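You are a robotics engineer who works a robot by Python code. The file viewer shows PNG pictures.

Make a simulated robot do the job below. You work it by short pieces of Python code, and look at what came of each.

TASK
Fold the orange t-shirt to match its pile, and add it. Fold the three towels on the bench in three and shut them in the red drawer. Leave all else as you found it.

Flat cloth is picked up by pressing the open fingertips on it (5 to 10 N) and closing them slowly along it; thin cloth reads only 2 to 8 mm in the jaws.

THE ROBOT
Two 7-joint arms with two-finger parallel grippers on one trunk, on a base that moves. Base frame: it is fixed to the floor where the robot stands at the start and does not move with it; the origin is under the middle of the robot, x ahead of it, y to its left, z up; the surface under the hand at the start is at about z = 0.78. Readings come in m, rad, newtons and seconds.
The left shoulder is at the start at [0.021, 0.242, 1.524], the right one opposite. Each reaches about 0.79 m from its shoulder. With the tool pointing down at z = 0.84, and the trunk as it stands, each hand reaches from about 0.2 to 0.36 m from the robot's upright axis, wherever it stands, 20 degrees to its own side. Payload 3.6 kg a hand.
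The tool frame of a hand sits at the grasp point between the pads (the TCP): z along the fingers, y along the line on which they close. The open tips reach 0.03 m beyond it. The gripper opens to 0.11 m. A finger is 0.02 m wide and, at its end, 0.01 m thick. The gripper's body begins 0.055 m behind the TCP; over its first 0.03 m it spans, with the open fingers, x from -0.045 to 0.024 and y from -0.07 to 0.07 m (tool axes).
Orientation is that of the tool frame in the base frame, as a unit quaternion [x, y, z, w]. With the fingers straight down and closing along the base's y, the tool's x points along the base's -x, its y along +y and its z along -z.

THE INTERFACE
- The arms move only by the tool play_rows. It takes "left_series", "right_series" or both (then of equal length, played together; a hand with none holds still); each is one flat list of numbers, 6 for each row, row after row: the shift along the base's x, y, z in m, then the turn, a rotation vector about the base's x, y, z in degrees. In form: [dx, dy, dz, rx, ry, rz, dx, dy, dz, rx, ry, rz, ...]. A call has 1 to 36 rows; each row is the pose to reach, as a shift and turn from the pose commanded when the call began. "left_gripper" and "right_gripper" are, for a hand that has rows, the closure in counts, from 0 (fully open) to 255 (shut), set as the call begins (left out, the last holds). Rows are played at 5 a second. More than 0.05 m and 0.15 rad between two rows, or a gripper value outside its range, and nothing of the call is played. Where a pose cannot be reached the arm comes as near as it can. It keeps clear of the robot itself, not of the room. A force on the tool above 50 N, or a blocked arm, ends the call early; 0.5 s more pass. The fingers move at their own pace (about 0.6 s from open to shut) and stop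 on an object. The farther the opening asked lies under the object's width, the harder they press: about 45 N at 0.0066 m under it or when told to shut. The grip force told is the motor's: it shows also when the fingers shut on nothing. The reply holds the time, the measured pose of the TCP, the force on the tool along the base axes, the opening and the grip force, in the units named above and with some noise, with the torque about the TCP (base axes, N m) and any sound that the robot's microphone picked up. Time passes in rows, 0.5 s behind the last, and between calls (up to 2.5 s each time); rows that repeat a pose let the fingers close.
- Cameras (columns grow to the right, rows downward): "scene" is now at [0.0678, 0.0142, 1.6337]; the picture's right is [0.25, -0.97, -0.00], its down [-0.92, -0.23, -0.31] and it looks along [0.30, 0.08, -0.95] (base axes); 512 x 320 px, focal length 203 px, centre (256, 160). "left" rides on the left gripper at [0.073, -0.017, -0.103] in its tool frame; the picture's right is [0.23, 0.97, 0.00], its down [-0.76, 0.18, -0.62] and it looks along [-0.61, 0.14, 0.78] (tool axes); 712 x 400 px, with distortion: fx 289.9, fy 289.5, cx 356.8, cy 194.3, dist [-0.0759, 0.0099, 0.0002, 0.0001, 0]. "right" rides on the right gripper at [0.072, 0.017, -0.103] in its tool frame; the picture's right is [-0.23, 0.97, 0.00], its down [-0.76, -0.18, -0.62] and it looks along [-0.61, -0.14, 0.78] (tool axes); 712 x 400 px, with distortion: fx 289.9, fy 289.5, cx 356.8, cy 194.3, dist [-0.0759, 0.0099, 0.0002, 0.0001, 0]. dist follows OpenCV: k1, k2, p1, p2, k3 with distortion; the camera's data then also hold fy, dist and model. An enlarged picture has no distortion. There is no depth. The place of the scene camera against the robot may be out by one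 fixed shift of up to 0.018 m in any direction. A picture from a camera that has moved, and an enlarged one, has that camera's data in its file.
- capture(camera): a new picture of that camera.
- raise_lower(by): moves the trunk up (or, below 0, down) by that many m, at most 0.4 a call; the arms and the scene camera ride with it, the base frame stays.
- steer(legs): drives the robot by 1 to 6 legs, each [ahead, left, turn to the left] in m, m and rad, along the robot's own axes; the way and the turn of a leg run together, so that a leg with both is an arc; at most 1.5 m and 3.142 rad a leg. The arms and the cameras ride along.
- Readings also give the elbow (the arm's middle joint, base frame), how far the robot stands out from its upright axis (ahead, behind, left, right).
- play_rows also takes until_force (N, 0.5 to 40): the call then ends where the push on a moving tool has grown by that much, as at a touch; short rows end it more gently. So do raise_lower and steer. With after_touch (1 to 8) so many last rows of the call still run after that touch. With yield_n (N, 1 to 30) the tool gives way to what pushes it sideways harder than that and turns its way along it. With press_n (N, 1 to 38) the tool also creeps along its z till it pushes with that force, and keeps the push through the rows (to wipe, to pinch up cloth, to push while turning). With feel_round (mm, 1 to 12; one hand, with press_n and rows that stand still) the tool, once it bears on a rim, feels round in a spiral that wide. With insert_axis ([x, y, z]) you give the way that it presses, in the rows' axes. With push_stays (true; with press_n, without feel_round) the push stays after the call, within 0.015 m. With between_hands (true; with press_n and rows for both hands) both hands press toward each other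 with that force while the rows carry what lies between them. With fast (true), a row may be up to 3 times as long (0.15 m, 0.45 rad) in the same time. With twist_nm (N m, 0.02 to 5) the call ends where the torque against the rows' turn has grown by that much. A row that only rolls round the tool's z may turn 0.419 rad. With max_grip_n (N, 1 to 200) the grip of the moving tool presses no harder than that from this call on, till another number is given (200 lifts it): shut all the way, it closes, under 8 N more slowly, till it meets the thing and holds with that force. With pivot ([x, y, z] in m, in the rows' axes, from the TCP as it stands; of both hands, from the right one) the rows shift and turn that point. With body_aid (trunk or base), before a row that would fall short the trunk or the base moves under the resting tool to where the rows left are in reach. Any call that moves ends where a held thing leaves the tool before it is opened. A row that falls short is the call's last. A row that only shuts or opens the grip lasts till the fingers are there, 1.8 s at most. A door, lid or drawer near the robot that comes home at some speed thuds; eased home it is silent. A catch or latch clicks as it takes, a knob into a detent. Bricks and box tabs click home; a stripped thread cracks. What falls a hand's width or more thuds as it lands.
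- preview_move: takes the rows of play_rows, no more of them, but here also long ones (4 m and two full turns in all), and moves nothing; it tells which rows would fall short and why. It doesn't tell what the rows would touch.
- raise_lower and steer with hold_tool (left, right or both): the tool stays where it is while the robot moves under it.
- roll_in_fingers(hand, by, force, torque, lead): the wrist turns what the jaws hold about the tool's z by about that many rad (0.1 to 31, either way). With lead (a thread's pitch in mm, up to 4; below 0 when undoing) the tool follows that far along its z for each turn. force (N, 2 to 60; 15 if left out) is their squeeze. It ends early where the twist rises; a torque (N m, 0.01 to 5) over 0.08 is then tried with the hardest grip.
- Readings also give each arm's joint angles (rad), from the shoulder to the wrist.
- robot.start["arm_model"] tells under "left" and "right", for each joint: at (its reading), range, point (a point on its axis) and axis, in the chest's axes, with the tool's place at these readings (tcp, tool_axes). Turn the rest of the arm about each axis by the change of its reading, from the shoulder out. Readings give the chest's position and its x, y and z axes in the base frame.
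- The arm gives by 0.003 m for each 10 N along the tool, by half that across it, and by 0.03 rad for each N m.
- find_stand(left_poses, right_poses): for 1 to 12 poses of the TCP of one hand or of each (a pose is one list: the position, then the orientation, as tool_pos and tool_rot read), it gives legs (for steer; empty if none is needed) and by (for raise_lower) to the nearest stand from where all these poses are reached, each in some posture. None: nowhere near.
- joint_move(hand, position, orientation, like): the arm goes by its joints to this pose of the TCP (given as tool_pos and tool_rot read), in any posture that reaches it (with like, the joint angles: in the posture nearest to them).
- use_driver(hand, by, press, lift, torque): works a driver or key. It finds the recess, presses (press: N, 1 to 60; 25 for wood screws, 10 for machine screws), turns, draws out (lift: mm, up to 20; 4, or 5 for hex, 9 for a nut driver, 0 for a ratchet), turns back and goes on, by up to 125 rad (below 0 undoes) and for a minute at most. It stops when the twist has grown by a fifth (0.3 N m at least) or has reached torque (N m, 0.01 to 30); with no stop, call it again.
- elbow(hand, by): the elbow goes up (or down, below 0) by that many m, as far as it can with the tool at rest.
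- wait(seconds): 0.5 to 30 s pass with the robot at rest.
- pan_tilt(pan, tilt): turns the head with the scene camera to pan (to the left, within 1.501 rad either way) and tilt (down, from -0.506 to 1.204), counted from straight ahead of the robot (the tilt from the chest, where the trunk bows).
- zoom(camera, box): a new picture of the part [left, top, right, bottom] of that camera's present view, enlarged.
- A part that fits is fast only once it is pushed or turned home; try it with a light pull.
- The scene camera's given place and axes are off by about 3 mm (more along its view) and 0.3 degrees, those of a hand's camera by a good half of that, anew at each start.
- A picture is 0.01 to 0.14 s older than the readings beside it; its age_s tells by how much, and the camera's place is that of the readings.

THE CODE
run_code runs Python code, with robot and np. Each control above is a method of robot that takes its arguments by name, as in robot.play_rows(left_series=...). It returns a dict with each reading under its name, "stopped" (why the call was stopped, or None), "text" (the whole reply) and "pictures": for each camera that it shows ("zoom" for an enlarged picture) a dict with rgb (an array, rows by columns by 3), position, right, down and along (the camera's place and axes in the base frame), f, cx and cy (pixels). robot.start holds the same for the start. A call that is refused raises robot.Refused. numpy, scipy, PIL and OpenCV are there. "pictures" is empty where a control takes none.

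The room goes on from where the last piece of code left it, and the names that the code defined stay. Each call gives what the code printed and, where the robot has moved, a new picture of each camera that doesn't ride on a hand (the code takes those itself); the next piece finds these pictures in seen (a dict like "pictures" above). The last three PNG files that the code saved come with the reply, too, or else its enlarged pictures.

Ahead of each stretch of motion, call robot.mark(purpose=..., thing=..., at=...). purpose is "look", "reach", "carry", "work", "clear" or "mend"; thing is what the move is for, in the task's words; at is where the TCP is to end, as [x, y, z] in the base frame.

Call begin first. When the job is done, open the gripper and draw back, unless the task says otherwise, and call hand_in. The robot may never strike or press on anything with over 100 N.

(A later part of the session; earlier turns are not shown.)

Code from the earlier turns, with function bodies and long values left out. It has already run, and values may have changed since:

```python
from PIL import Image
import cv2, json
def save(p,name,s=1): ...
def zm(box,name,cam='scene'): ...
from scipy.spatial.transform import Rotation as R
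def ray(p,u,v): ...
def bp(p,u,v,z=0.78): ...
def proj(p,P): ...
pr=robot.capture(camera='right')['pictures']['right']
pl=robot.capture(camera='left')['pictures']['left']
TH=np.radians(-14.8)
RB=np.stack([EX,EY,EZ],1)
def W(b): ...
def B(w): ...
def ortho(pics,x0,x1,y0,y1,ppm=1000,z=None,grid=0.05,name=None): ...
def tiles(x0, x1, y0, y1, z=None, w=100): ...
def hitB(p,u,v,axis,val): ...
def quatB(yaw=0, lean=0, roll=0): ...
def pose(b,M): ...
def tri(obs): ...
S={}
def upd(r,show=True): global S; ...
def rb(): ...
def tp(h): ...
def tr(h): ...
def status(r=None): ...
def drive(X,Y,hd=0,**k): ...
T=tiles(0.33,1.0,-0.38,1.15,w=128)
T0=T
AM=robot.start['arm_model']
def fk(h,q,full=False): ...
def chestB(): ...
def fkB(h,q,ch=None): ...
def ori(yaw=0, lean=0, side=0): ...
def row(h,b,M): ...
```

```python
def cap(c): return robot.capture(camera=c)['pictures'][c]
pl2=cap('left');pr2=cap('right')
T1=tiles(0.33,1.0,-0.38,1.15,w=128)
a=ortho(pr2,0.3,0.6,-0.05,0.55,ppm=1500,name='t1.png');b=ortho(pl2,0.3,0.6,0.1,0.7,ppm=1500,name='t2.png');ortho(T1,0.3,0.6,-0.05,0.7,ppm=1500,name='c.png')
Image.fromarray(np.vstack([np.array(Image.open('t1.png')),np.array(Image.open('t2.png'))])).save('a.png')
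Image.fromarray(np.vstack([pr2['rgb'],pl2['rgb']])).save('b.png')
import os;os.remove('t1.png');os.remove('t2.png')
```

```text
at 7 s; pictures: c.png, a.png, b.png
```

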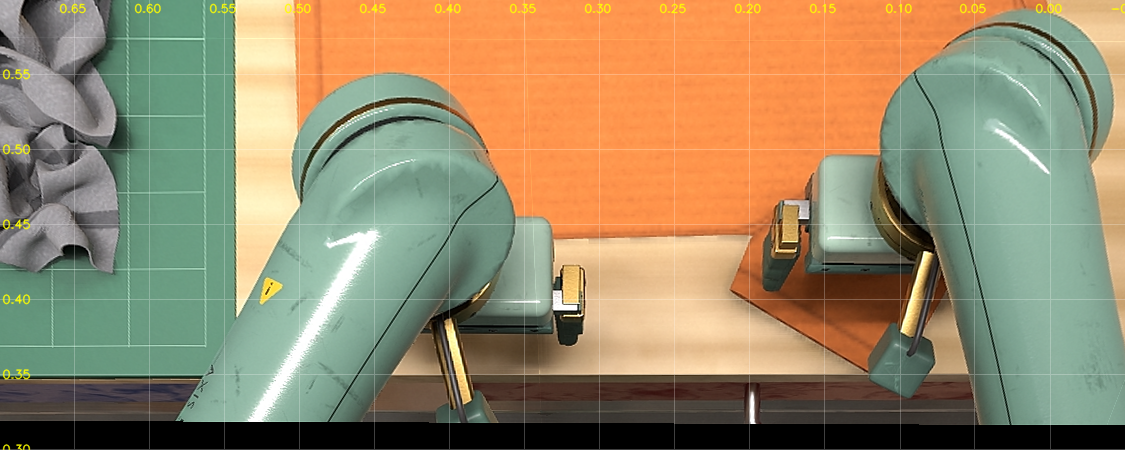

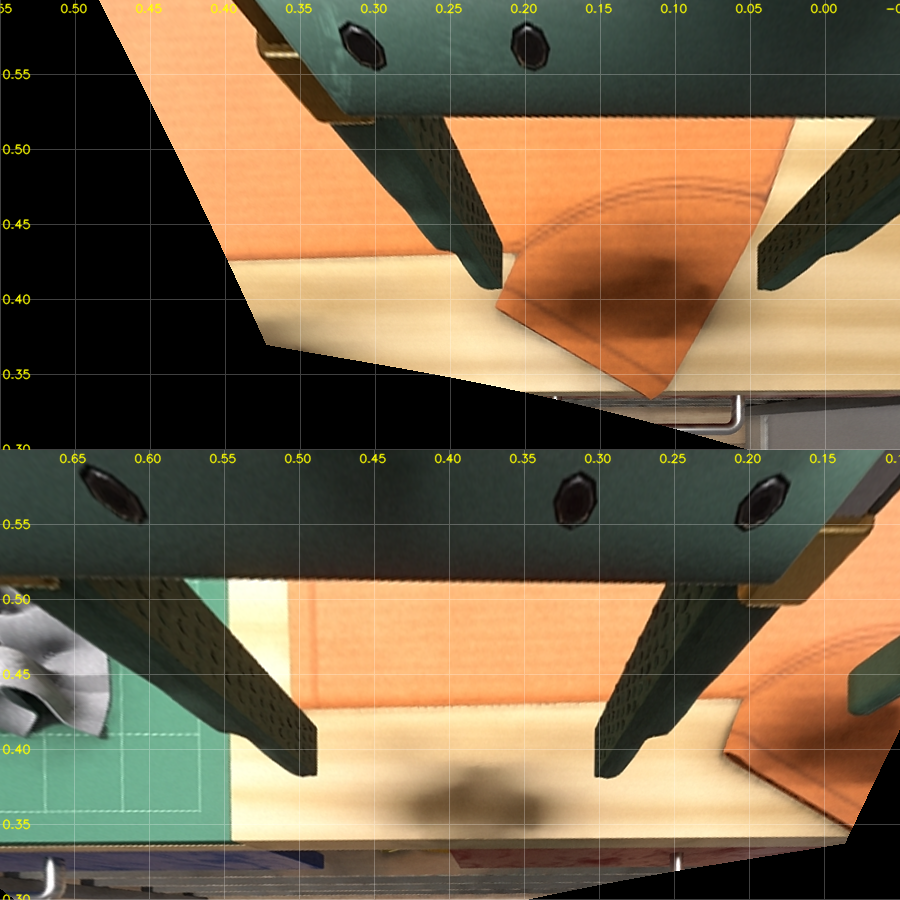

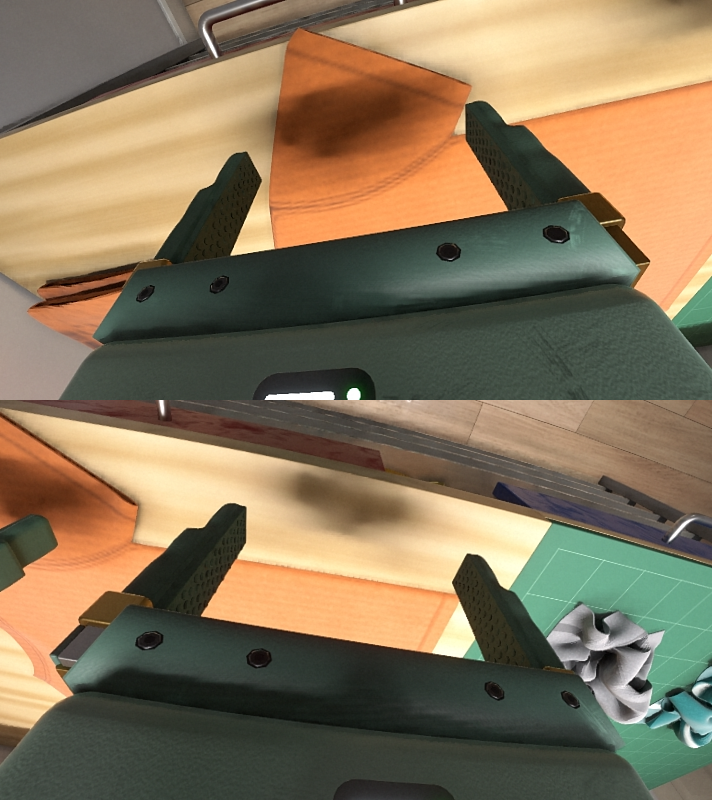

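```python
from scipy.interpolate import CubicSpline,PchipInterpolator
from scipy.spatial.transform import Slerp,RotationSpline
SH=np.array([-0.011,0.005,0.0])
def fixs(q):
    q=dict(q);hd=S['robot x, y, heading'][2]
    q['position']=np.array(q['position'])+R.from_euler('z',hd).apply(SH);return q
_tiles=tiles
def tiles(x0,x1,y0,y1,z=None,w=128): return [fixs(q) for q in _tiles(x0,x1,y0,y1,z,w)]
def cnt(g): return int(round(np.clip(255*(1-g/0.11),0,255)))
def plan(L=None,Rt=None,step=0.035,astep=0.12,tail=0,ease=True,start=None):
    ways={h:w for h,w in(('left',L),('right',Rt)) if w is not None}
    k=len(next(iter(ways.values())));P={};Q={}
    for h,w in ways.items():
        assert len(w)==k
        ps=[tp(h)];qs=[tr(h)]
        for e in w:
            ps.append(np.array(e[0],float));qs.append(e[1] if len(e)>1 and e[1] is not None else qs[-1])
        P[h]=np.array(ps);Q[h]=R.concatenate(qs)
    seg=np.array([max([1e-3]+[max(np.linalg.norm(P[h][i+1]-P[h][i])/step,(Q[h][i+1]*Q[h][i].inv()).magnitude()/astep) for h in ways]) for i in range(k)])
    s=np.r_[0,np.cumsum(seg)]
    F={h:(PchipInterpolator(s,P[h]) if k>1 else (lambda u,h=h:P[h][0]+np.outer(u/s[-1],P[h][1]-P[h][0]))) for h in ways}
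    G={h:Slerp(s,Q[h]) for h in ways}
    n=max(1,int(np.ceil(s[-1]+(1.5 if ease else 0))))
    while True:
        v=np.ones(n)
        if ease and n>=4: v[0]=.5;v[-1]=.35;v[-2]=.75
        u=np.minimum(np.cumsum(v)/v.sum()*s[-1],s[-1]);out={};ok=True
        for h in ways:
            pp=F[h](u);qq=G[h](u)
            dp=np.linalg.norm(np.diff(np.vstack([P[h][0],pp]),axis=0),axis=1).max()
            al=R.concatenate([Q[h][0],qq]);da=(al[1:]*al[:-1].inv()).magnitude().max()
            if dp>0.048 or da>0.145: ok=False
            rows=[row(h,pp[i],qq[i]) for i in range(n)];rows+=[rows[-1]]*tail
            out[h+'_series']=[float(x) for r_ in rows for x in r_]
        if ok: return out
        n+=1
def prev(L=None,Rt=None,**k):
    o=plan(L,Rt,**k);t=robot.preview_move(**o)['text'];print('preview',len(next(iter(o.values())))//6,'rows:',t);return 'every row is in reach' in t
def go(L=None,Rt=None,gl=None,gr=None,step=0.035,astep=0.12,tail=0,ease=True,check=True,show=True,**k):
    o=plan(L,Rt,step,astep,tail,ease)
    if check:
        t=robot.preview_move(**o)['text']
        if 'every row is in reach' not in t: raise RuntimeError(t)
    if gl is not None: o['left_gripper']=cnt(gl)
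    if gr is not None: o['right_gripper']=cnt(gr)
    return upd(robot.play_rows(**o,**k),show)
def still(hands,n,gl=None,gr=None,show=True,**k):
    o={h+'_series':[0.0]*6*n for h in hands}
    if gl is not None: o['left_gripper']=cnt(gl)
    if gr is not None: o['right_gripper']=cnt(gr)
    return upd(robot.play_rows(**o,**k),show)
def mark(pu,th,b): robot.mark(purpose=pu,thing=th,at=[float(x) for x in W(b)])
def hands(name='h.png'):
    global pl,pr
    pl=cap('left');pr=cap('right');Image.fromarray(np.hstack([pl['rgb'],pr['rgb']])).save(name)
BOTH=('left','right')
mark('reach','orange t-shirt',[0.434,0.476,0.81])
go([([0.434,0.476,0.945],ori(0))],[([0.372,0.120,0.945],ori(90))],gl=0.038,gr=0.038)
upd(robot.raise_lower(by=-0.12))
hands()
```

```text
NOTE: left joints allow a turn about the tool's z of: [4.538, -0.524] | right joints allow a turn about the tool's z of: [1.396, -2.967]
t=10.5 robot [ 0.077  0.301 -0.005] chest [0.086 0.3   1.427] bow 1.0 out [0.41, 0.32, 0.31, 0.4]
  L [0.434  0.4768 0.9445] z [-0.    0.01 -1.  ] y [0.   1.   0.01] F [-0.1  0.1 -0.2] gap 0.0381 g 0.1 elb [0.16 0.55 1.12] q [ 0.08  0.06 -0.26  1.68  0.82 -2.15  1.02]
  R [0.3713 0.1202 0.9449] z [ 0.  0. -1.] y [-1. -0. -0.] F [ 0.3 -0.1  0.1] gap 0.0381 g 0.1 elb [ 0.12 -0.03  1.13] q [-0.01  0.32 -0.5   1.89  0.98 -2.1  -0.3 ]
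t=12.5 robot [ 0.077  0.301 -0.005] chest [0.102 0.3   1.307] bow 3.5 out [0.41, 0.32, 0.31, 0.46]
  L [0.434  0.4761 0.825 ] z [-0. -0. -1.] y [ 0.  1. -0.] F [0.1 0.3 0.1] gap 0.0381 g 0.0 elb [0.16 0.56 1.  ] q [ 0.08  0.07 -0.26  1.74  0.83 -2.17  1.04]
  R [0.3716 0.1204 0.8252] z [-0. -0. -1.] y [-1. -0.  0.] F [ 0.3 -0.2  0. ] gap 0.0381 g 0.0 elb [ 0.17 -0.08  1.03] q [ 0.15  0.53 -0.76  1.93  1.09 -1.97 -0.1 ]
at 13 s; pictures: scene, h.png
```

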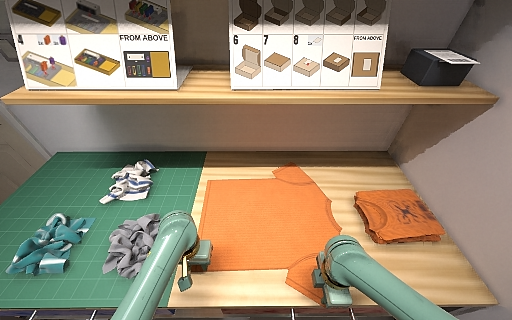

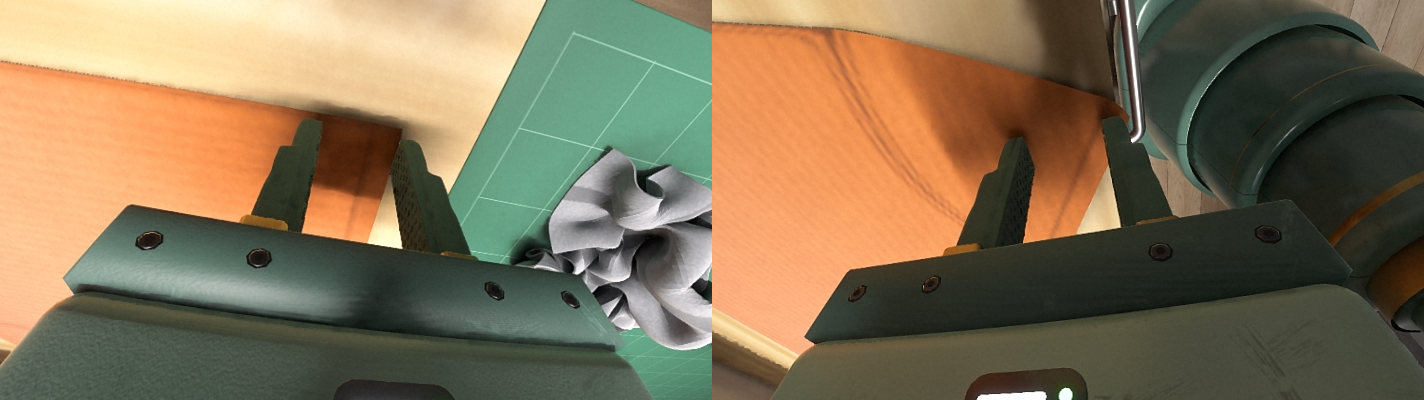

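```python
for uv in [(410,60),(430,120),(445,150),(480,195),(530,215),(560,250),(620,280)]:
    print(uv,np.round(hitB(pr,*uv,1,0.30),3))
z=robot.zoom(camera='right',box=[356,-50,760,300])['pictures']['zoom'] if False else robot.zoom(camera='right',box=[380,0,712,330])['pictures']['zoom']
save(z,'a.png',1.5)
def tips(h):
    M=RB.T@tr(h).as_matrix();g=S[h+'_finger_gap'];c=tp(h)+M[:,2]*0.03
    return [np.array([c+M[:,1]*s*(g/2+a)+M[:,0]*b for a,b in((0,-.01),(0,.01),(.01,.01),(.01,-.01))]) for s in(1,-1)]
def hview(h,half=0.07,ppm=4000,z=None):
    q=cap(h);c=tp(h);x0,x1,y0,y1=c[0]-half,c[0]+half,c[1]-half,c[1]+half
    ortho(q,x0,x1,y0,y1,ppm=ppm,z=z,grid=0.02,name='tmp.jpg');im=np.array(Image.open('tmp.jpg'))
    for t in tips(h):
        cv2.polylines(im,[np.int32([[(y1-a[1])*ppm,(x1-a[0])*ppm] for a in t])],True,(0,255,255),1)
    return im
def hviews(name='b.png',**k): Image.fromarray(np.hstack([cv2.resize(hview(h,**k),(560,560)) for h in BOTH])).save(name)
hviews()
```

```text
(410, 60) [ 0.242  0.3   -0.02 ]
(430, 120) [0.27  0.3   0.417]
(445, 150) [0.27  0.3   0.531]
(480, 195) [0.254 0.3   0.65 ]
(530, 215) [0.214 0.3   0.697]
(560, 250) [0.208 0.3   0.75 ]
(620, 280) [0.177 0.3   0.791]
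at 13 s; pictures: a.png, b.png
```

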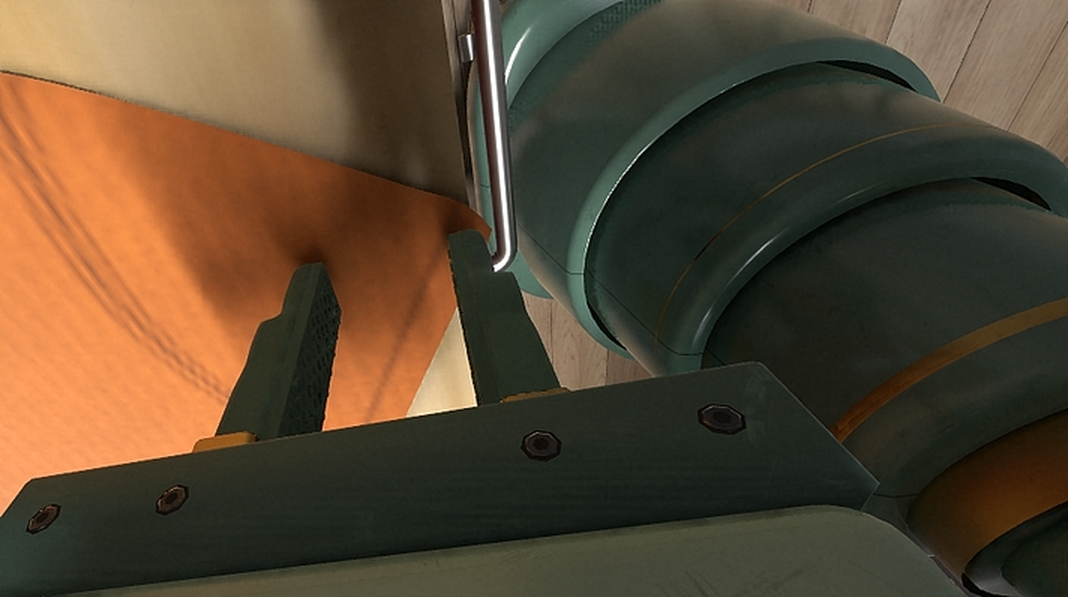

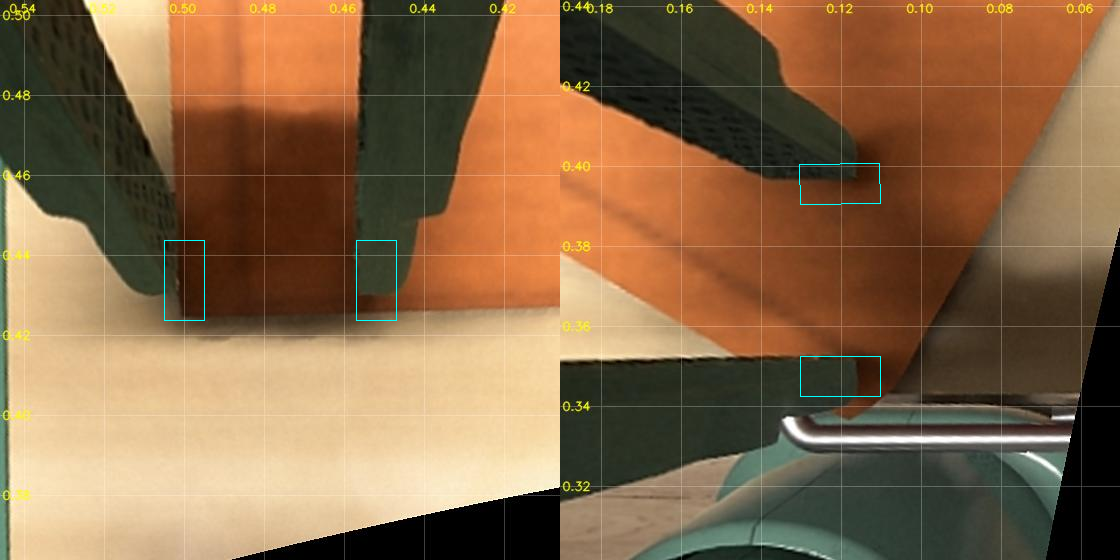

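```python
go([([0.434,0.474,0.815],ori(0))],[([0.373,0.120,0.815],ori(90))],show=False)
still(BOTH,6,press_n=7)
still(BOTH,7,gl=0,gr=0,press_n=7,max_grip_n=20)
hands()
```

```text
NOTE: left joints allow a turn about the tool's z of: [4.538, -0.698] | right joints allow a turn about the tool's z of: [2.618, -3.142]
t=14.7 robot [ 0.077  0.301 -0.005] chest [0.101 0.3   1.307] bow 3.5 out [0.41, 0.32, 0.32, 0.46]
  L [0.4339 0.4739 0.8116] z [ 0.01  0.01 -1.  ] y [0.   1.   0.01] F [0.4 0.6 6.7] gap 0.0381 g 0.3 elb [0.16 0.56 1.  ] q [ 0.08  0.09 -0.3   1.7   0.78 -2.08  1.02]
  R [0.3732 0.12   0.8121] z [ 0.  0. -1.] y [-1. -0.  0.] F [-0.9 -1.   7.1] gap 0.0381 g 0.2 elb [ 0.17 -0.08  1.03] q [ 0.15  0.52 -0.77  1.89  1.05 -1.91 -0.14]
  NOTE: left joints allow a turn about the tool's z of: [4.538, -0.698] | right joints allow a turn about the tool's z of: [2.618, -3.142]
t=18.1 robot [ 0.077  0.301 -0.005] chest [0.102 0.3   1.307] bow 3.5 out [0.41, 0.32, 0.32, 0.46]
  L [0.4341 0.4748 0.8117] z [ 0.  0. -1.] y [-0.  1.  0.] F [ 1.2 -0.2  6.9] gap 0.0037 g 19.1 elb [0.16 0.56 1.  ] q [ 0.08  0.08 -0.29  1.7   0.79 -2.09  1.02]
  R [0.373  0.1203 0.8122] z [ 0.  0. -1.] y [-1.  0. -0.] F [1.3 1.1 6.7] gap 0.004 g 21.0 elb [ 0.17 -0.08  1.03] q [ 0.15  0.53 -0.77  1.89  1.04 -1.9  -0.14]
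at 18 s; pictures: scene, h.png
```

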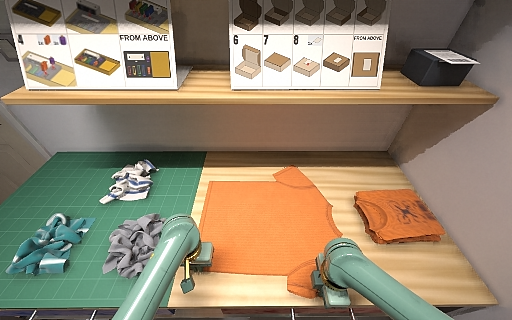

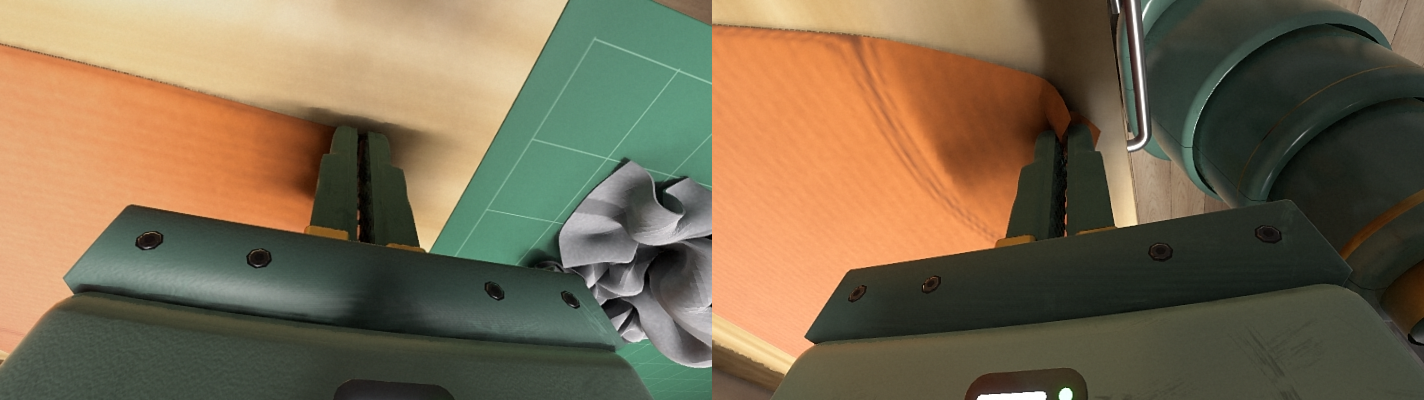

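```python
ZC=0.8118
mark('work','orange t-shirt',[0.305,0.478,0.835])
L=[([0.415,0.476,0.828],ori(0)),([0.305,0.478,0.835],ori(0))]
Rr=[([0.356,0.119,0.830],ori(90)),([0.255,0.118,0.842],ori(90))]
if prev(L,Rr,step=0.022):
    go(L,Rr,step=0.022)
    hands()
    T=tiles(0.3,0.95,-0.1,0.6)
    ortho(T,0.25,0.95,-0.15,0.6,ppm=1300,name='a.png');
```

```text
preview 8 rows: every row is in reach
  NOTE: left joints allow a turn about the tool's z of: [4.887, -0.524] | right joints allow a turn about the tool's z of: [2.618, -3.84]
t=20.2 robot [ 0.077  0.301 -0.005] chest [0.102 0.3   1.307] bow 3.5 out [0.28, 0.32, 0.34, 0.5]
  L [0.3045 0.4775 0.8325] z [ 0. -0. -1.] y [ 0.01  1.   -0.  ] F [ 0.1 -0.3  0. ] gap 0.0037 g 19.3 elb [0.03 0.58 1.01] q [-0.32  0.15 -0.32  2.13  0.75 -2.13  1.08]
  R [0.2554 0.1176 0.8398] z [-0.  0. -1.] y [-1. -0.  0.] F [ 0.6  0.7 -0.1] gap 0.004 g 22.1 elb [ 0.09 -0.12  1.05] q [-0.12  0.68 -0.84  2.25  0.92 -1.95  0.06]
at 21 s; pictures: scene, h.png, a.png
```

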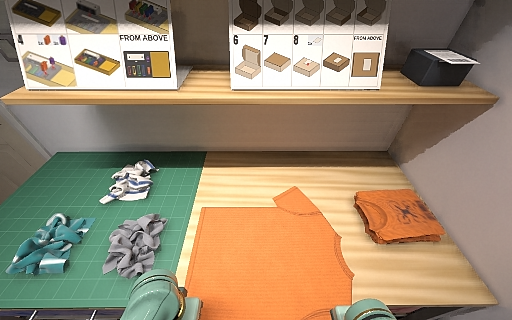

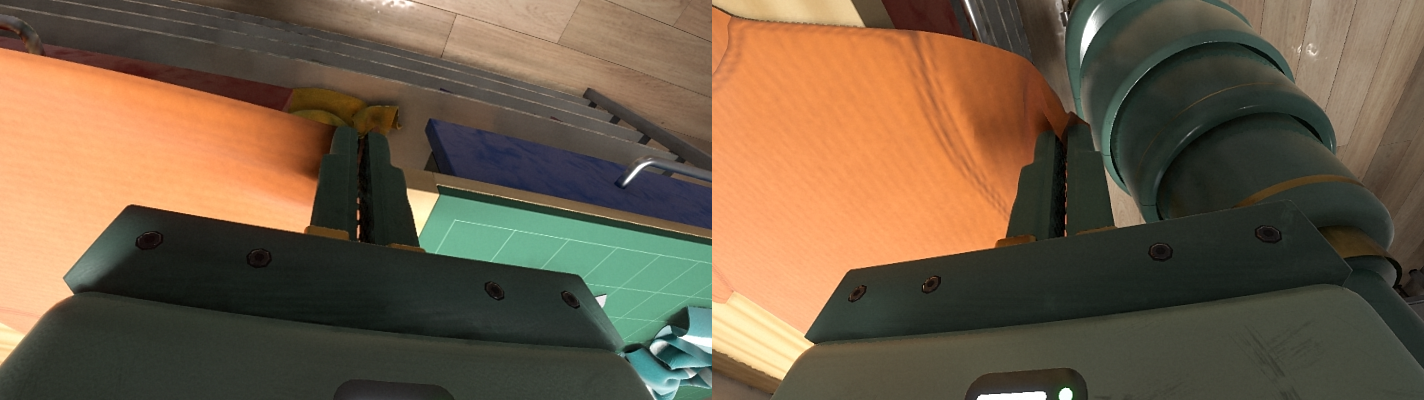

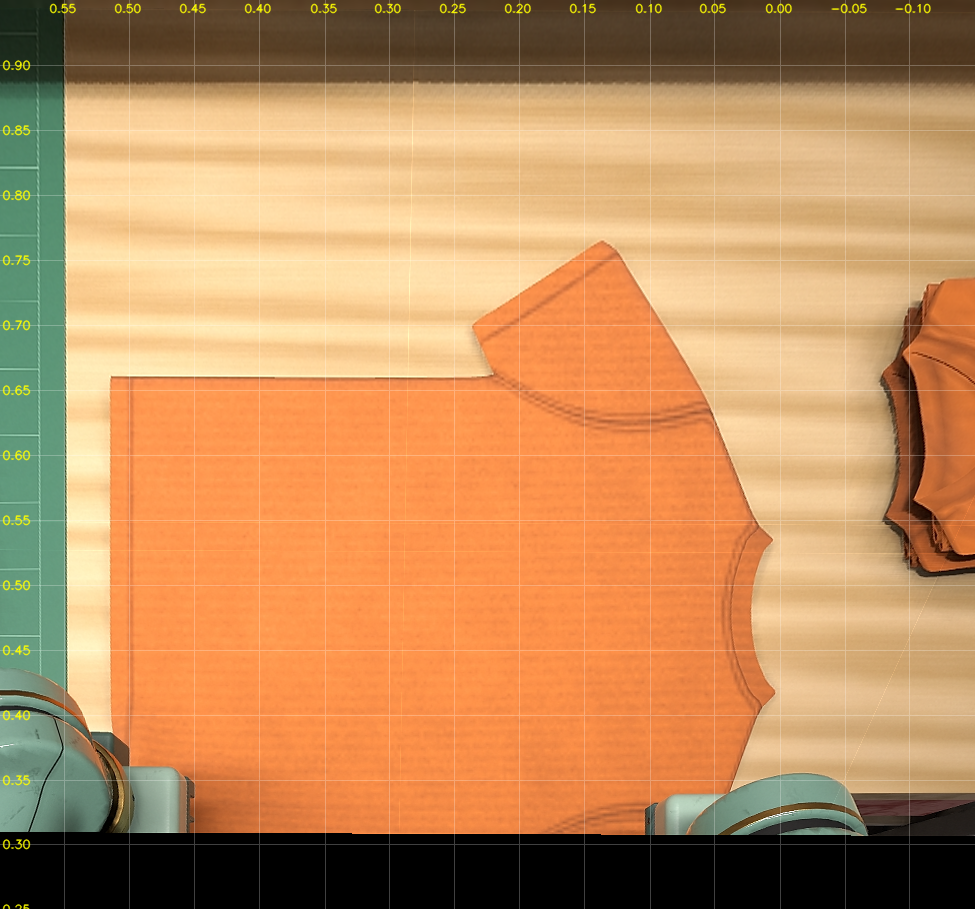

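```python
def arc(x0,x1,hgt,y0,y1,l0,l1,yaw,zend=0.792,n=5,off=0.0,a0=25):
    # tip goes over a flattened arc from x0 to x1; returns TCP waypoints
    c=(x0+x1)/2;r=(x1-x0)/2;out=[]
    for a in np.linspace(a0,180,n+1)[1:]:
        f=(a-a0)/(180-a0);M=ori(yaw,l0+(l1-l0)*f);Mb=RB.T@M.as_matrix()
        tip=np.array([c-r*np.cos(np.radians(a)),y0+(y1-y0)*f,zend+hgt*np.sin(np.radians(a))])
        out.append((tip-0.03*Mb[:,2]-off*Mb[:,0],M))
    return out
L=arc(0.308,0.441,0.052,0.478,0.484,0,-35,0,off=-0.01)
Rr=arc(0.25,0.502,0.09,0.118,0.135,0,-25,90,zend=0.797)
for a,b in zip(L,Rr): print(np.round(a[0],3),np.round(b[0],3))
mark('work','orange t-shirt',L[-1][0])
if prev(L,Rr,step=0.025):
    go(L,Rr,step=0.025)
    hands()
    T=tiles(0.3,0.95,-0.1,0.6)
    ortho(T,0.25,0.95,-0.15,0.6,ppm=1300,name='a.png');
```

```text
[0.331 0.479 0.866] [0.308 0.121 0.901]
[0.369 0.48  0.875] [0.375 0.125 0.916]
[0.407 0.482 0.87 ] [0.443 0.128 0.905]
[0.437 0.483 0.85 ] [0.494 0.132 0.872]
[0.45  0.484 0.822] [0.515 0.135 0.824]
preview 15 rows: every row is in reach
  NOTE: left joints allow a turn about the tool's z of: [4.538, -1.745] | right joints allow a turn about the tool's z of: [3.316, -2.618]
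t=25.1 robot [ 0.077  0.301 -0.005] chest [0.102 0.3   1.307] bow 3.5 out [0.57, 0.32, 0.4, 0.35]
  L [0.4499 0.4842 0.8222] z [-0.58  0.   -0.82] y [-0.  1.  0.] F [-0.2 -0.5  1.5] gap 0.0037 g 18.7 elb [0.33 0.62 1.08] q [ 0.76  0.35 -1.09  1.05  1.95 -2.22  1.4 ]
  R [0.5145 0.1353 0.824 ] z [-0.42 -0.   -0.91] y [-0.91 -0.    0.42] F [0.4 1.3 0.9] gap 0.004 g 19.9 elb [0.34 0.03 1.08] q [ 0.76  0.14 -0.76  0.86  1.52 -2.19 -0.36]
at 25 s; pictures: scene, h.png, a.png
```

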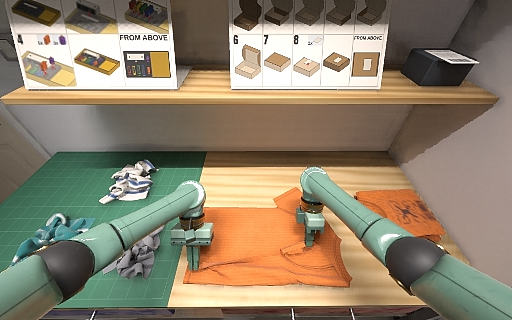

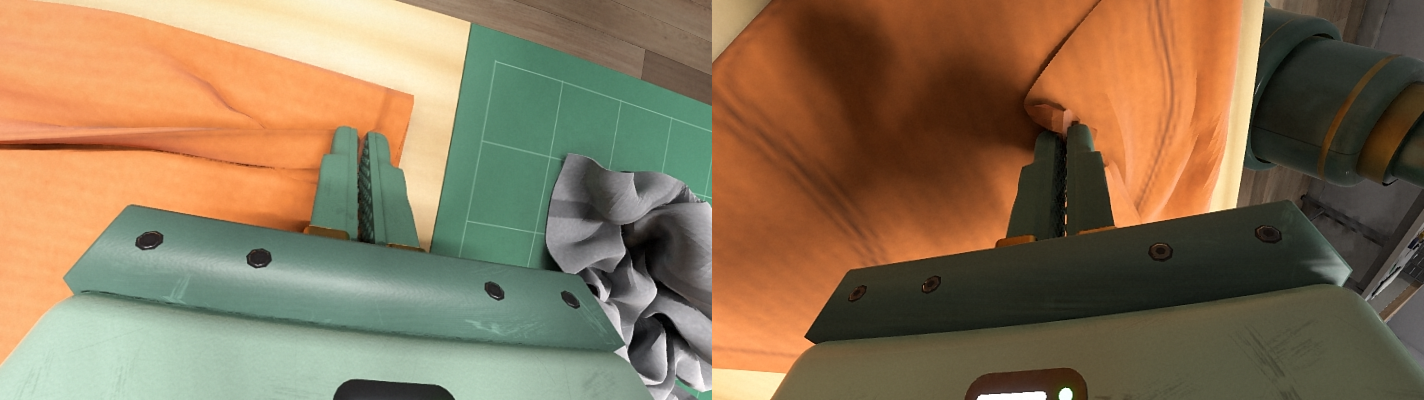

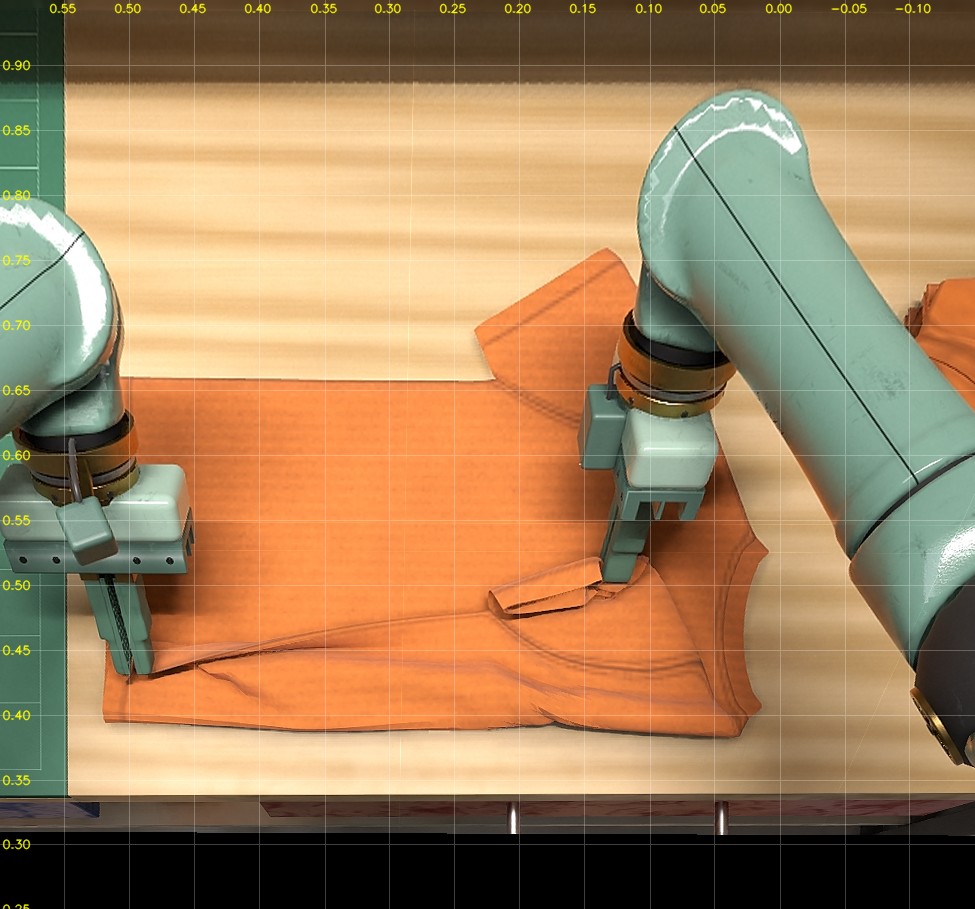

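```python
T0f=[fixs(q) for q in T0]
ims=[]
for TT in (T0f,[fixs(q) for q in T1],tiles(0.48,0.78,-0.37,-0.05,w=90)):
    ortho(TT,0.47,0.77,-0.38,-0.04,ppm=1400,z=0.812,grid=0.05,name='tmp.jpg');ims.append(np.array(Image.open('tmp.jpg')))
Image.fromarray(np.hstack(ims)).save('a.png')
z=robot.zoom(camera='scene',box=[170,210,370,310])['pictures']['zoom'];save(z,'b.png',2)
```

```text
at 25 s; pictures: a.png, b.png
```

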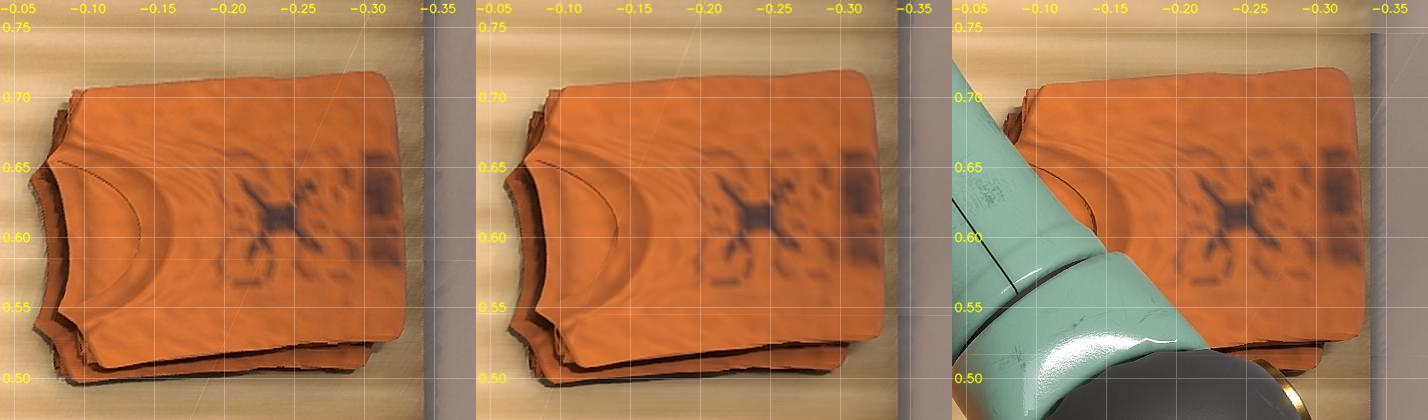

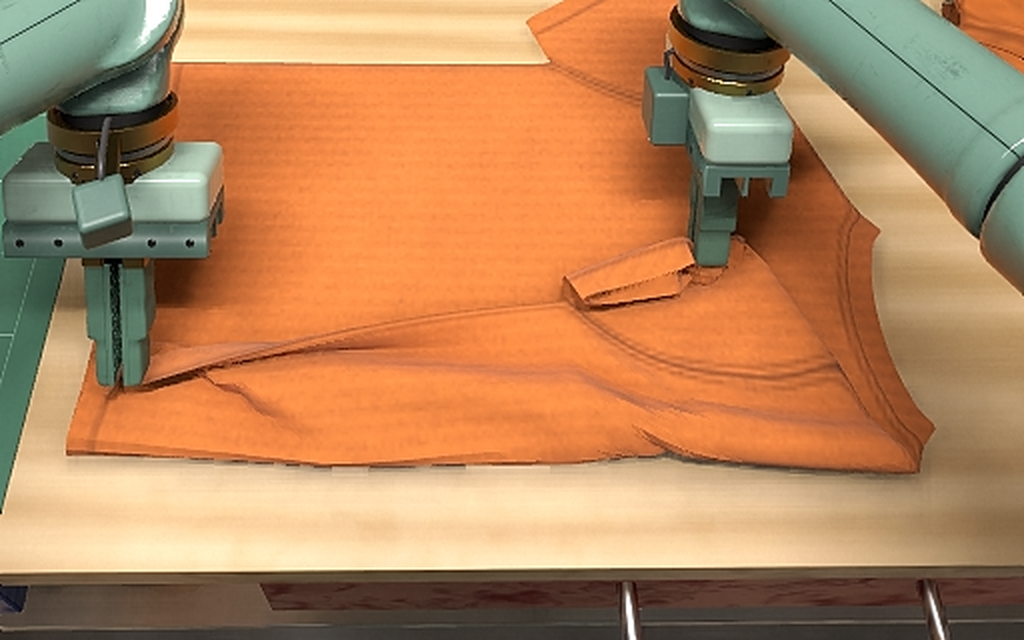

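```python
def go2(L=None,Rt=None,head=0,gl=None,gr=None,step=0.035,astep=0.12,tail=0,show=True,**k):
    o=plan(L,Rt,step,astep,tail)
    t=robot.preview_move(**o)['text']
    if 'every row is in reach' not in t: raise RuntimeError(t)
    for key in list(o): o[key]=[0.0]*6*head+o[key]
    if gl is not None: o['left_gripper']=cnt(gl)
    if gr is not None: o['right_gripper']=cnt(gr)
    return upd(robot.play_rows(**o,**k),show)
_status=status
def status(r=None):
    if r is not None:
        r=dict(r);r['text']='\n'.join(l for l in r['text'].split('\n') if 'joints allow a turn' not in l)
    _status(r)
mark('clear','orange t-shirt',[0.54,0.485,0.89])
go2([([0.475,0.484,0.845],ori(0,-30)),([0.53,0.485,0.89],ori(0,0))],[([0.535,0.135,0.85],ori(90,-22)),([0.56,0.135,0.89],ori(90,0))],head=2,gl=0.034,gr=0.034)
hands()
T=tiles(0.3,0.95,-0.1,0.6)
ortho(T,0.25,0.95,-0.15,0.6,ppm=1300,name='a.png');
```

```text
t=27.9 robot [ 0.077  0.301 -0.005] chest [0.102 0.3   1.307] bow 3.5 out [0.54, 0.32, 0.46, 0.4]
  L [0.5302 0.4844 0.8899] z [ 0.01  0.   -1.  ] y [0. 1. 0.] F [ 0.2  0.1 -0.5] gap 0.0338 g 0.0 elb [0.31 0.68 1.1 ] q [ 0.74  0.52 -0.98  1.56  1.45 -1.93  1.42]
  R [0.5599 0.1345 0.8895] z [-0.01 -0.01 -1.  ] y [-1.    0.01  0.01] F [ 0.2 -0.5  0.2] gap 0.0338 g 0.0 elb [ 0.32 -0.02  1.07] q [ 0.69  0.31 -0.76  1.37  1.33 -2.08 -0.24]
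at 28 s; pictures: scene, h.png, a.png
```

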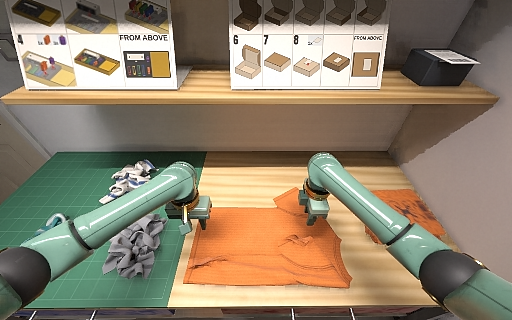

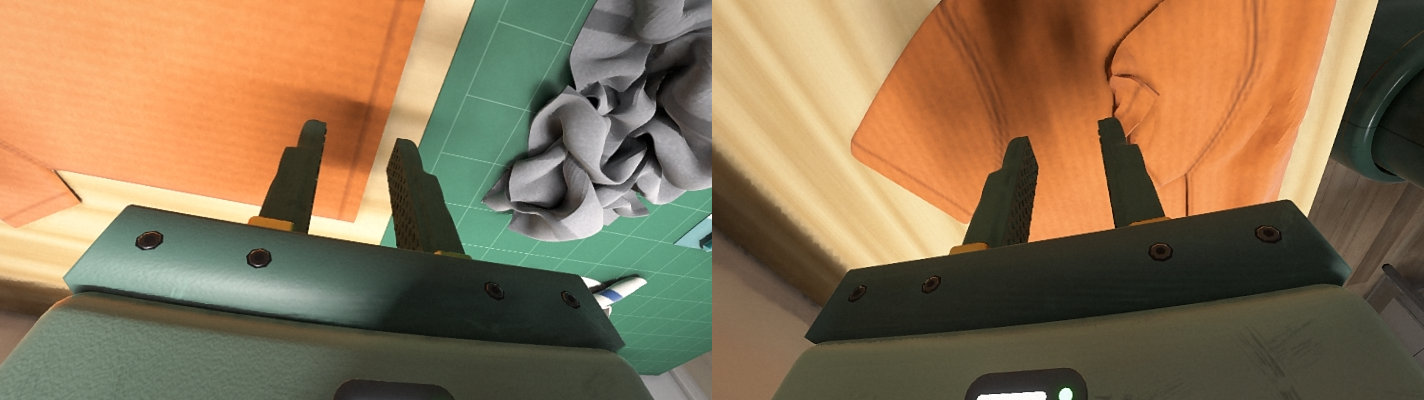

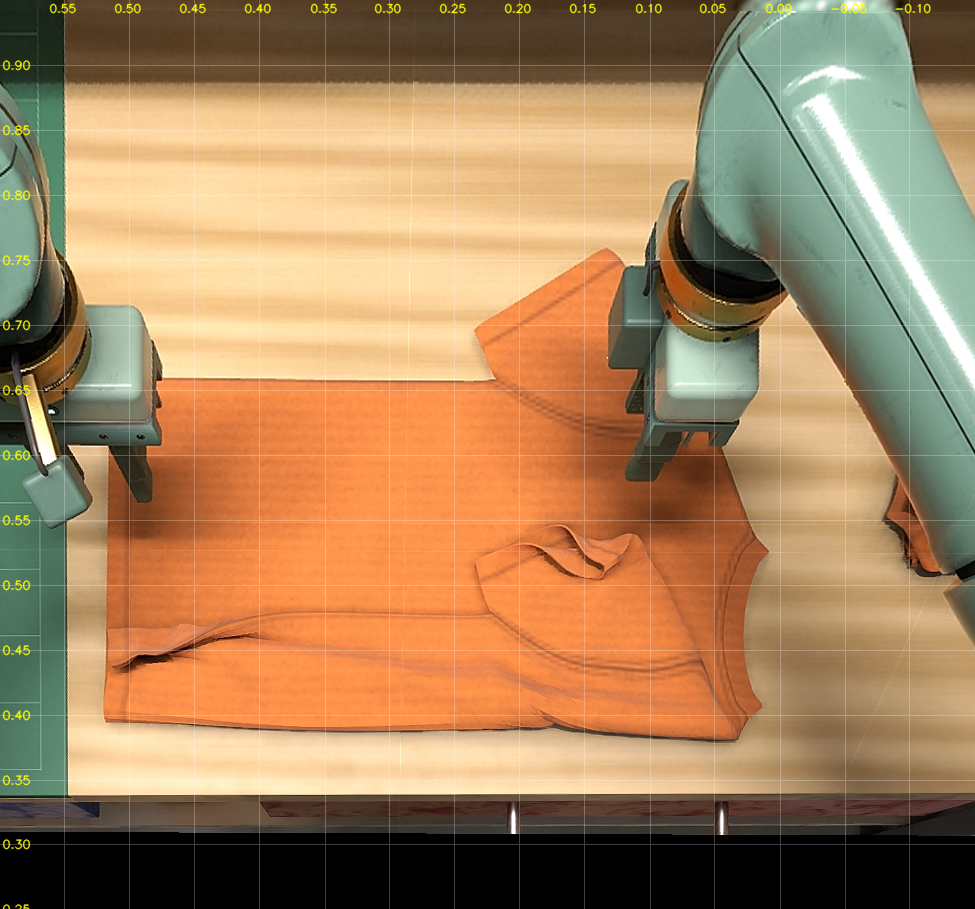

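```python
mark('reach','orange t-shirt',[0.655,0.485,0.815])
upd(robot.raise_lower(by=-0.15,hold_tool='both'))
L=[([0.62,0.486,0.865],ori(0)),([0.654,0.487,0.825],ori(0))]
Rr=[([0.68,0.137,0.865],ori(90)),([0.724,0.137,0.825],ori(90))]
if prev(L,Rr):
    go(L,Rr)
    hviews()
```

```text
t=30.5 robot [ 0.077  0.301 -0.005] chest [0.144 0.3   1.158] bow 10.1 out [0.54, 0.32, 0.5, 0.45]
  L [0.5304 0.4849 0.8903] z [ 0.01 -0.   -1.  ] y [ 0.  1. -0.] F [-0.2  0.  -0.5] gap 0.0338 g 0.1 elb [0.38 0.72 1.02] q [ 1.12  0.71 -1.04  1.99  2.01 -2.3   1.95]
  R [0.5605 0.1341 0.89  ] z [-0. -0. -1.] y [-1.    0.01  0.  ] F [ 0.5 -0.1 -0.1] gap 0.0338 g 0.1 elb [ 0.39 -0.08  0.99] q [ 1.05  0.52 -0.89  1.83  2.06 -2.55  0.45]
preview 7 rows: every row is in reach
t=32.4 robot [ 0.077  0.301 -0.005] chest [0.144 0.3   1.157] bow 10.1 out [0.7, 0.32, 0.42, 0.33]
  L [0.6542 0.4866 0.8247] z [-0. -0. -1.] y [ 0.  1. -0.] F [-0.1  0.2  0.6] gap 0.0338 g 0.2 elb [0.41 0.64 0.99] q [ 1.09  0.4  -0.88  1.3   1.63 -2.15  1.39]
  R [0.724  0.1373 0.8252] z [-0.  0. -1.] y [-1.   -0.01  0.  ] F [ 0.6 -0.2  0.4] gap 0.0338 g 0.1 elb [0.45 0.05 1.03] q [ 1.28  0.1  -0.8   0.68  1.37 -1.94 -0.56]
at 32 s; pictures: scene, b.png
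```

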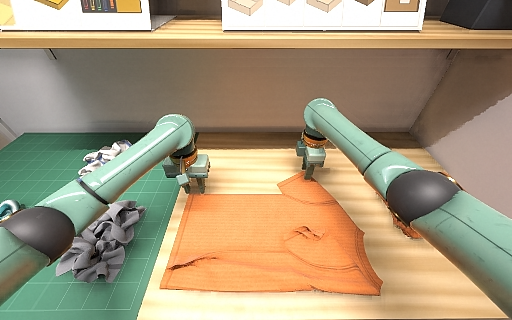

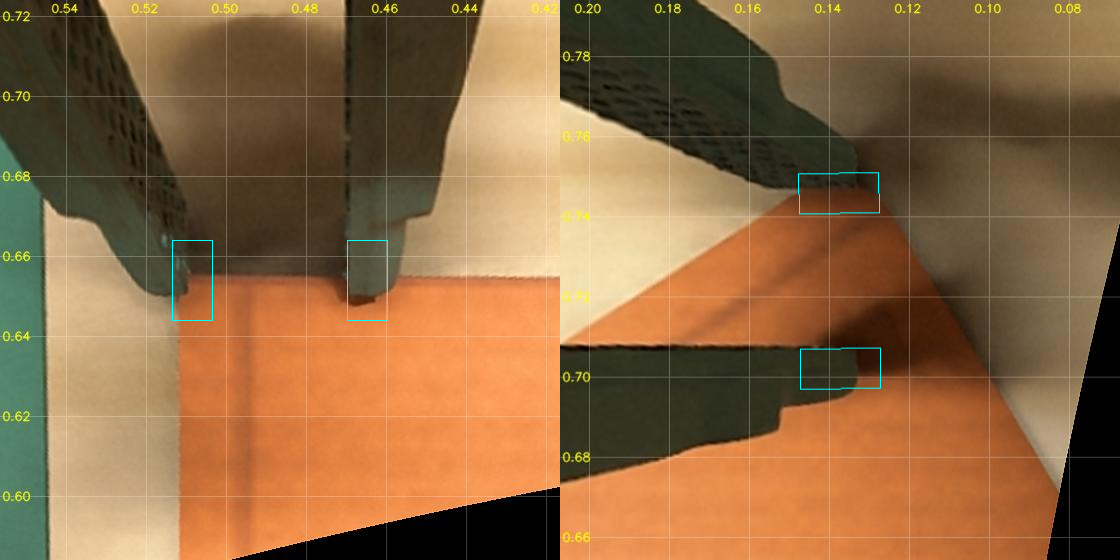

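```python
def pinch(L=None,Rt=None,f=7,n=5,grip=20):
    go(L,Rt,show=False)
    hs=[h for h,w in(('left',L),('right',Rt)) if w is not None]
    still(hs,n,press_n=f,show=False)
    print('pressed',[(np.round(tp(h),4),S[h+'_wrist_force']) for h in hs])
    still(hs,6,gl=0 if L is not None else None,gr=0 if Rt is not None else None,press_n=f,max_grip_n=grip)
pinch([([0.651,0.485,0.815],ori(0))],[([0.721,0.137,0.815],ori(90))])
hands()
T=tiles(0.3,0.95,-0.1,0.6)
ortho(T,0.3,0.85,-0.15,0.6,ppm=1300,name='a.png');
```

```text
pressed [(array([0.651 , 0.4857, 0.8132]), [1.9, -0.6, 7.3]), (array([0.7205, 0.1377, 0.8124]), [0.2, -0.7, 6.9])]
t=38.1 robot [ 0.077  0.301 -0.005] chest [0.142 0.3   1.158] bow 10.0 out [0.7, 0.32, 0.42, 0.33]
  L [0.651  0.4859 0.8132] z [ 0. -0. -1.] y [ 0.  1. -0.] F [-1.7  0.1  7.9] gap 0.0034 g 19.5 elb [0.41 0.64 0.98] q [ 1.07  0.4  -0.89  1.3   1.59 -2.11  1.36]
  R [0.7202 0.1379 0.8125] z [ 0.01  0.   -1.  ] y [-1.    0.01 -0.01] F [ 0.6 -0.8  6.7] gap 0.0037 g 22.8 elb [0.45 0.05 1.02] q [ 1.25  0.1  -0.81  0.7   1.35 -1.91 -0.56]
at 38 s; pictures: scene, h.png, a.png
```

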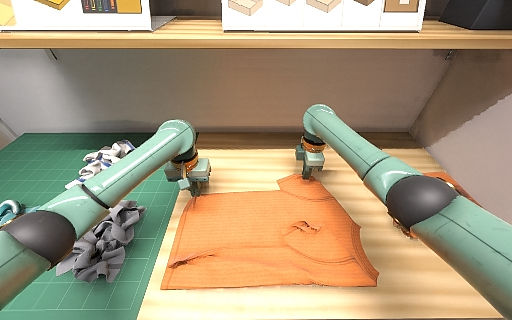

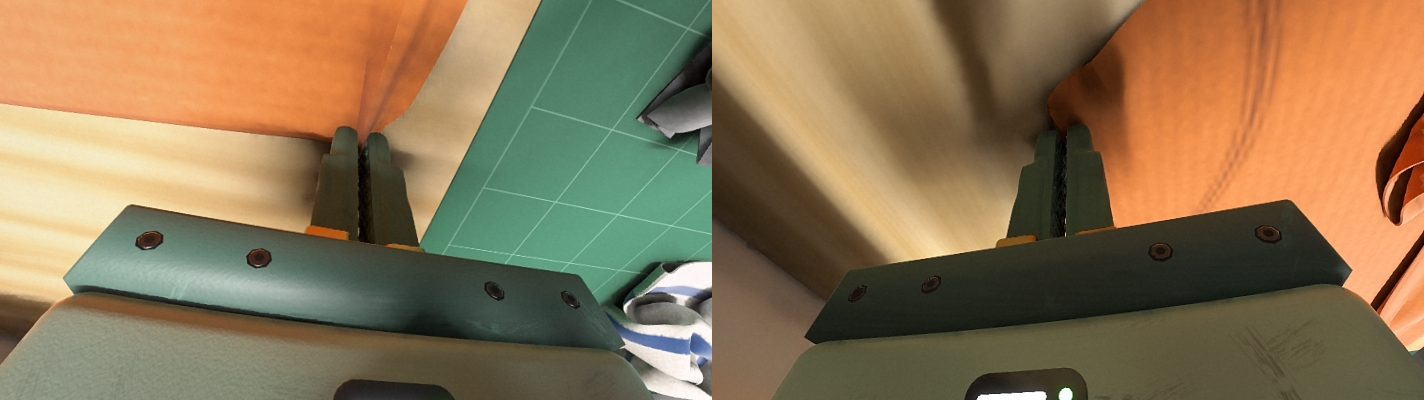

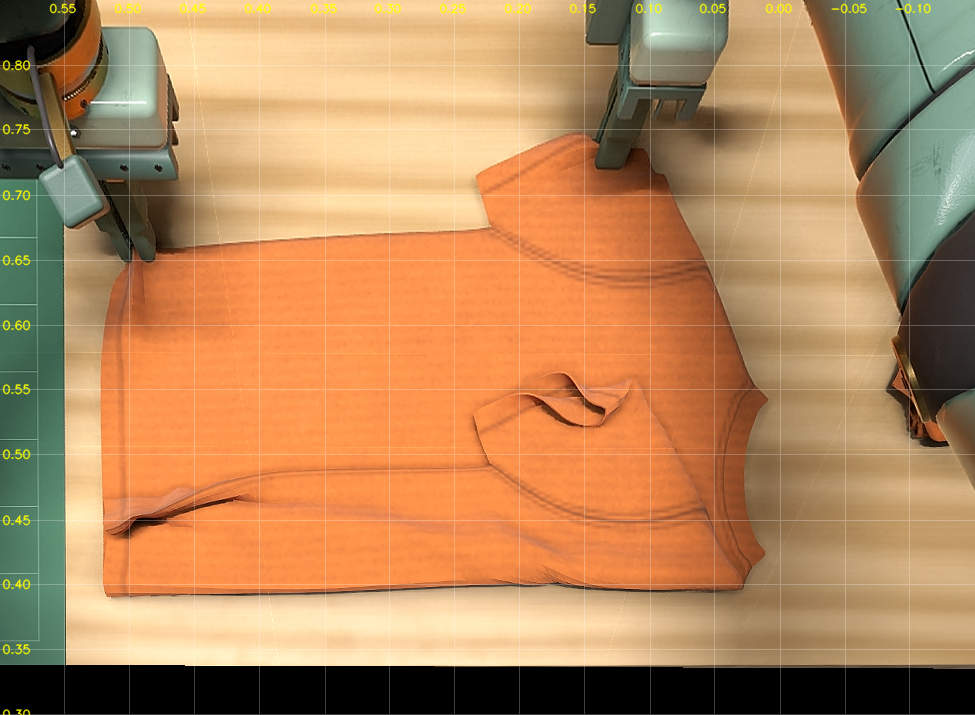

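```python
def arc(x0,x1,hgt,y0,y1,l0,l1,yaw,zend=0.792,n=6,off=0.0,a0=0,z0=0.783):
    c=(x0+x1)/2;r=(x1-x0)/2;out=[]
    for a in np.linspace(a0,180,n+1)[1:]:
        f=(a-a0)/(180-a0);M=ori(yaw,l0+(l1-l0)*f);Mb=RB.T@M.as_matrix()
        tip=np.array([c-r*np.cos(np.radians(a)),y0+(y1-y0)*f,z0+(zend-z0)*f+hgt*np.sin(np.radians(a))])
        out.append((tip-0.03*Mb[:,2]-off*Mb[:,0],M))
    return out
L=arc(0.641,0.556,0.036,0.486,0.486,0,45,0,off=0.01,zend=0.792)
Rr=arc(0.72,0.495,0.082,0.138,0.140,0,42,90,zend=0.806)
for a,b in zip(L,Rr): print(np.round(a[0],3),np.round(b[0],3))
mark('work','orange t-shirt',L[-1][0])
if prev(L,Rr,step=0.025):
    go(L,Rr,step=0.025)
    hands()
    T=tiles(0.3,0.95,-0.1,0.6)
    ortho(T,0.3,0.85,-0.15,0.6,ppm=1300,name='a.png');
```

```text
[0.641 0.486 0.834] [0.701 0.138 0.858]
[0.622 0.486 0.849] [0.656 0.139 0.891]
[0.596 0.486 0.855] [0.597 0.139 0.905]
[0.571 0.486 0.851] [0.537 0.139 0.896]
[0.551 0.486 0.838] [0.493 0.14  0.868]
[0.542 0.486 0.82 ] [0.475 0.14  0.828]
preview 15 rows: every row is in reach
t=41.6 robot [ 0.077  0.301 -0.005] chest [0.143 0.3   1.158] bow 10.1 out [0.49, 0.32, 0.51, 0.51]
  L [0.5419 0.4855 0.8181] z [ 0.71  0.   -0.71] y [-0.  1.  0.] F [-0.   0.4  2.8] gap 0.0034 g 19.2 elb [0.27 0.74 0.94] q [ 0.56  0.77 -1.    2.22  0.51 -1.65  1.67]
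  R [0.4743 0.1393 0.8255] z [ 0.67 -0.   -0.75] y [-0.75 -0.01 -0.67] F [ 0.2 -3.   0.6] gap 0.0034 g 22.4 elb [ 0.26 -0.13  0.93] q [ 0.54  0.74 -1.13  2.39  0.57 -1.92  0.29]
at 42 s; pictures: scene, h.png, a.png
```

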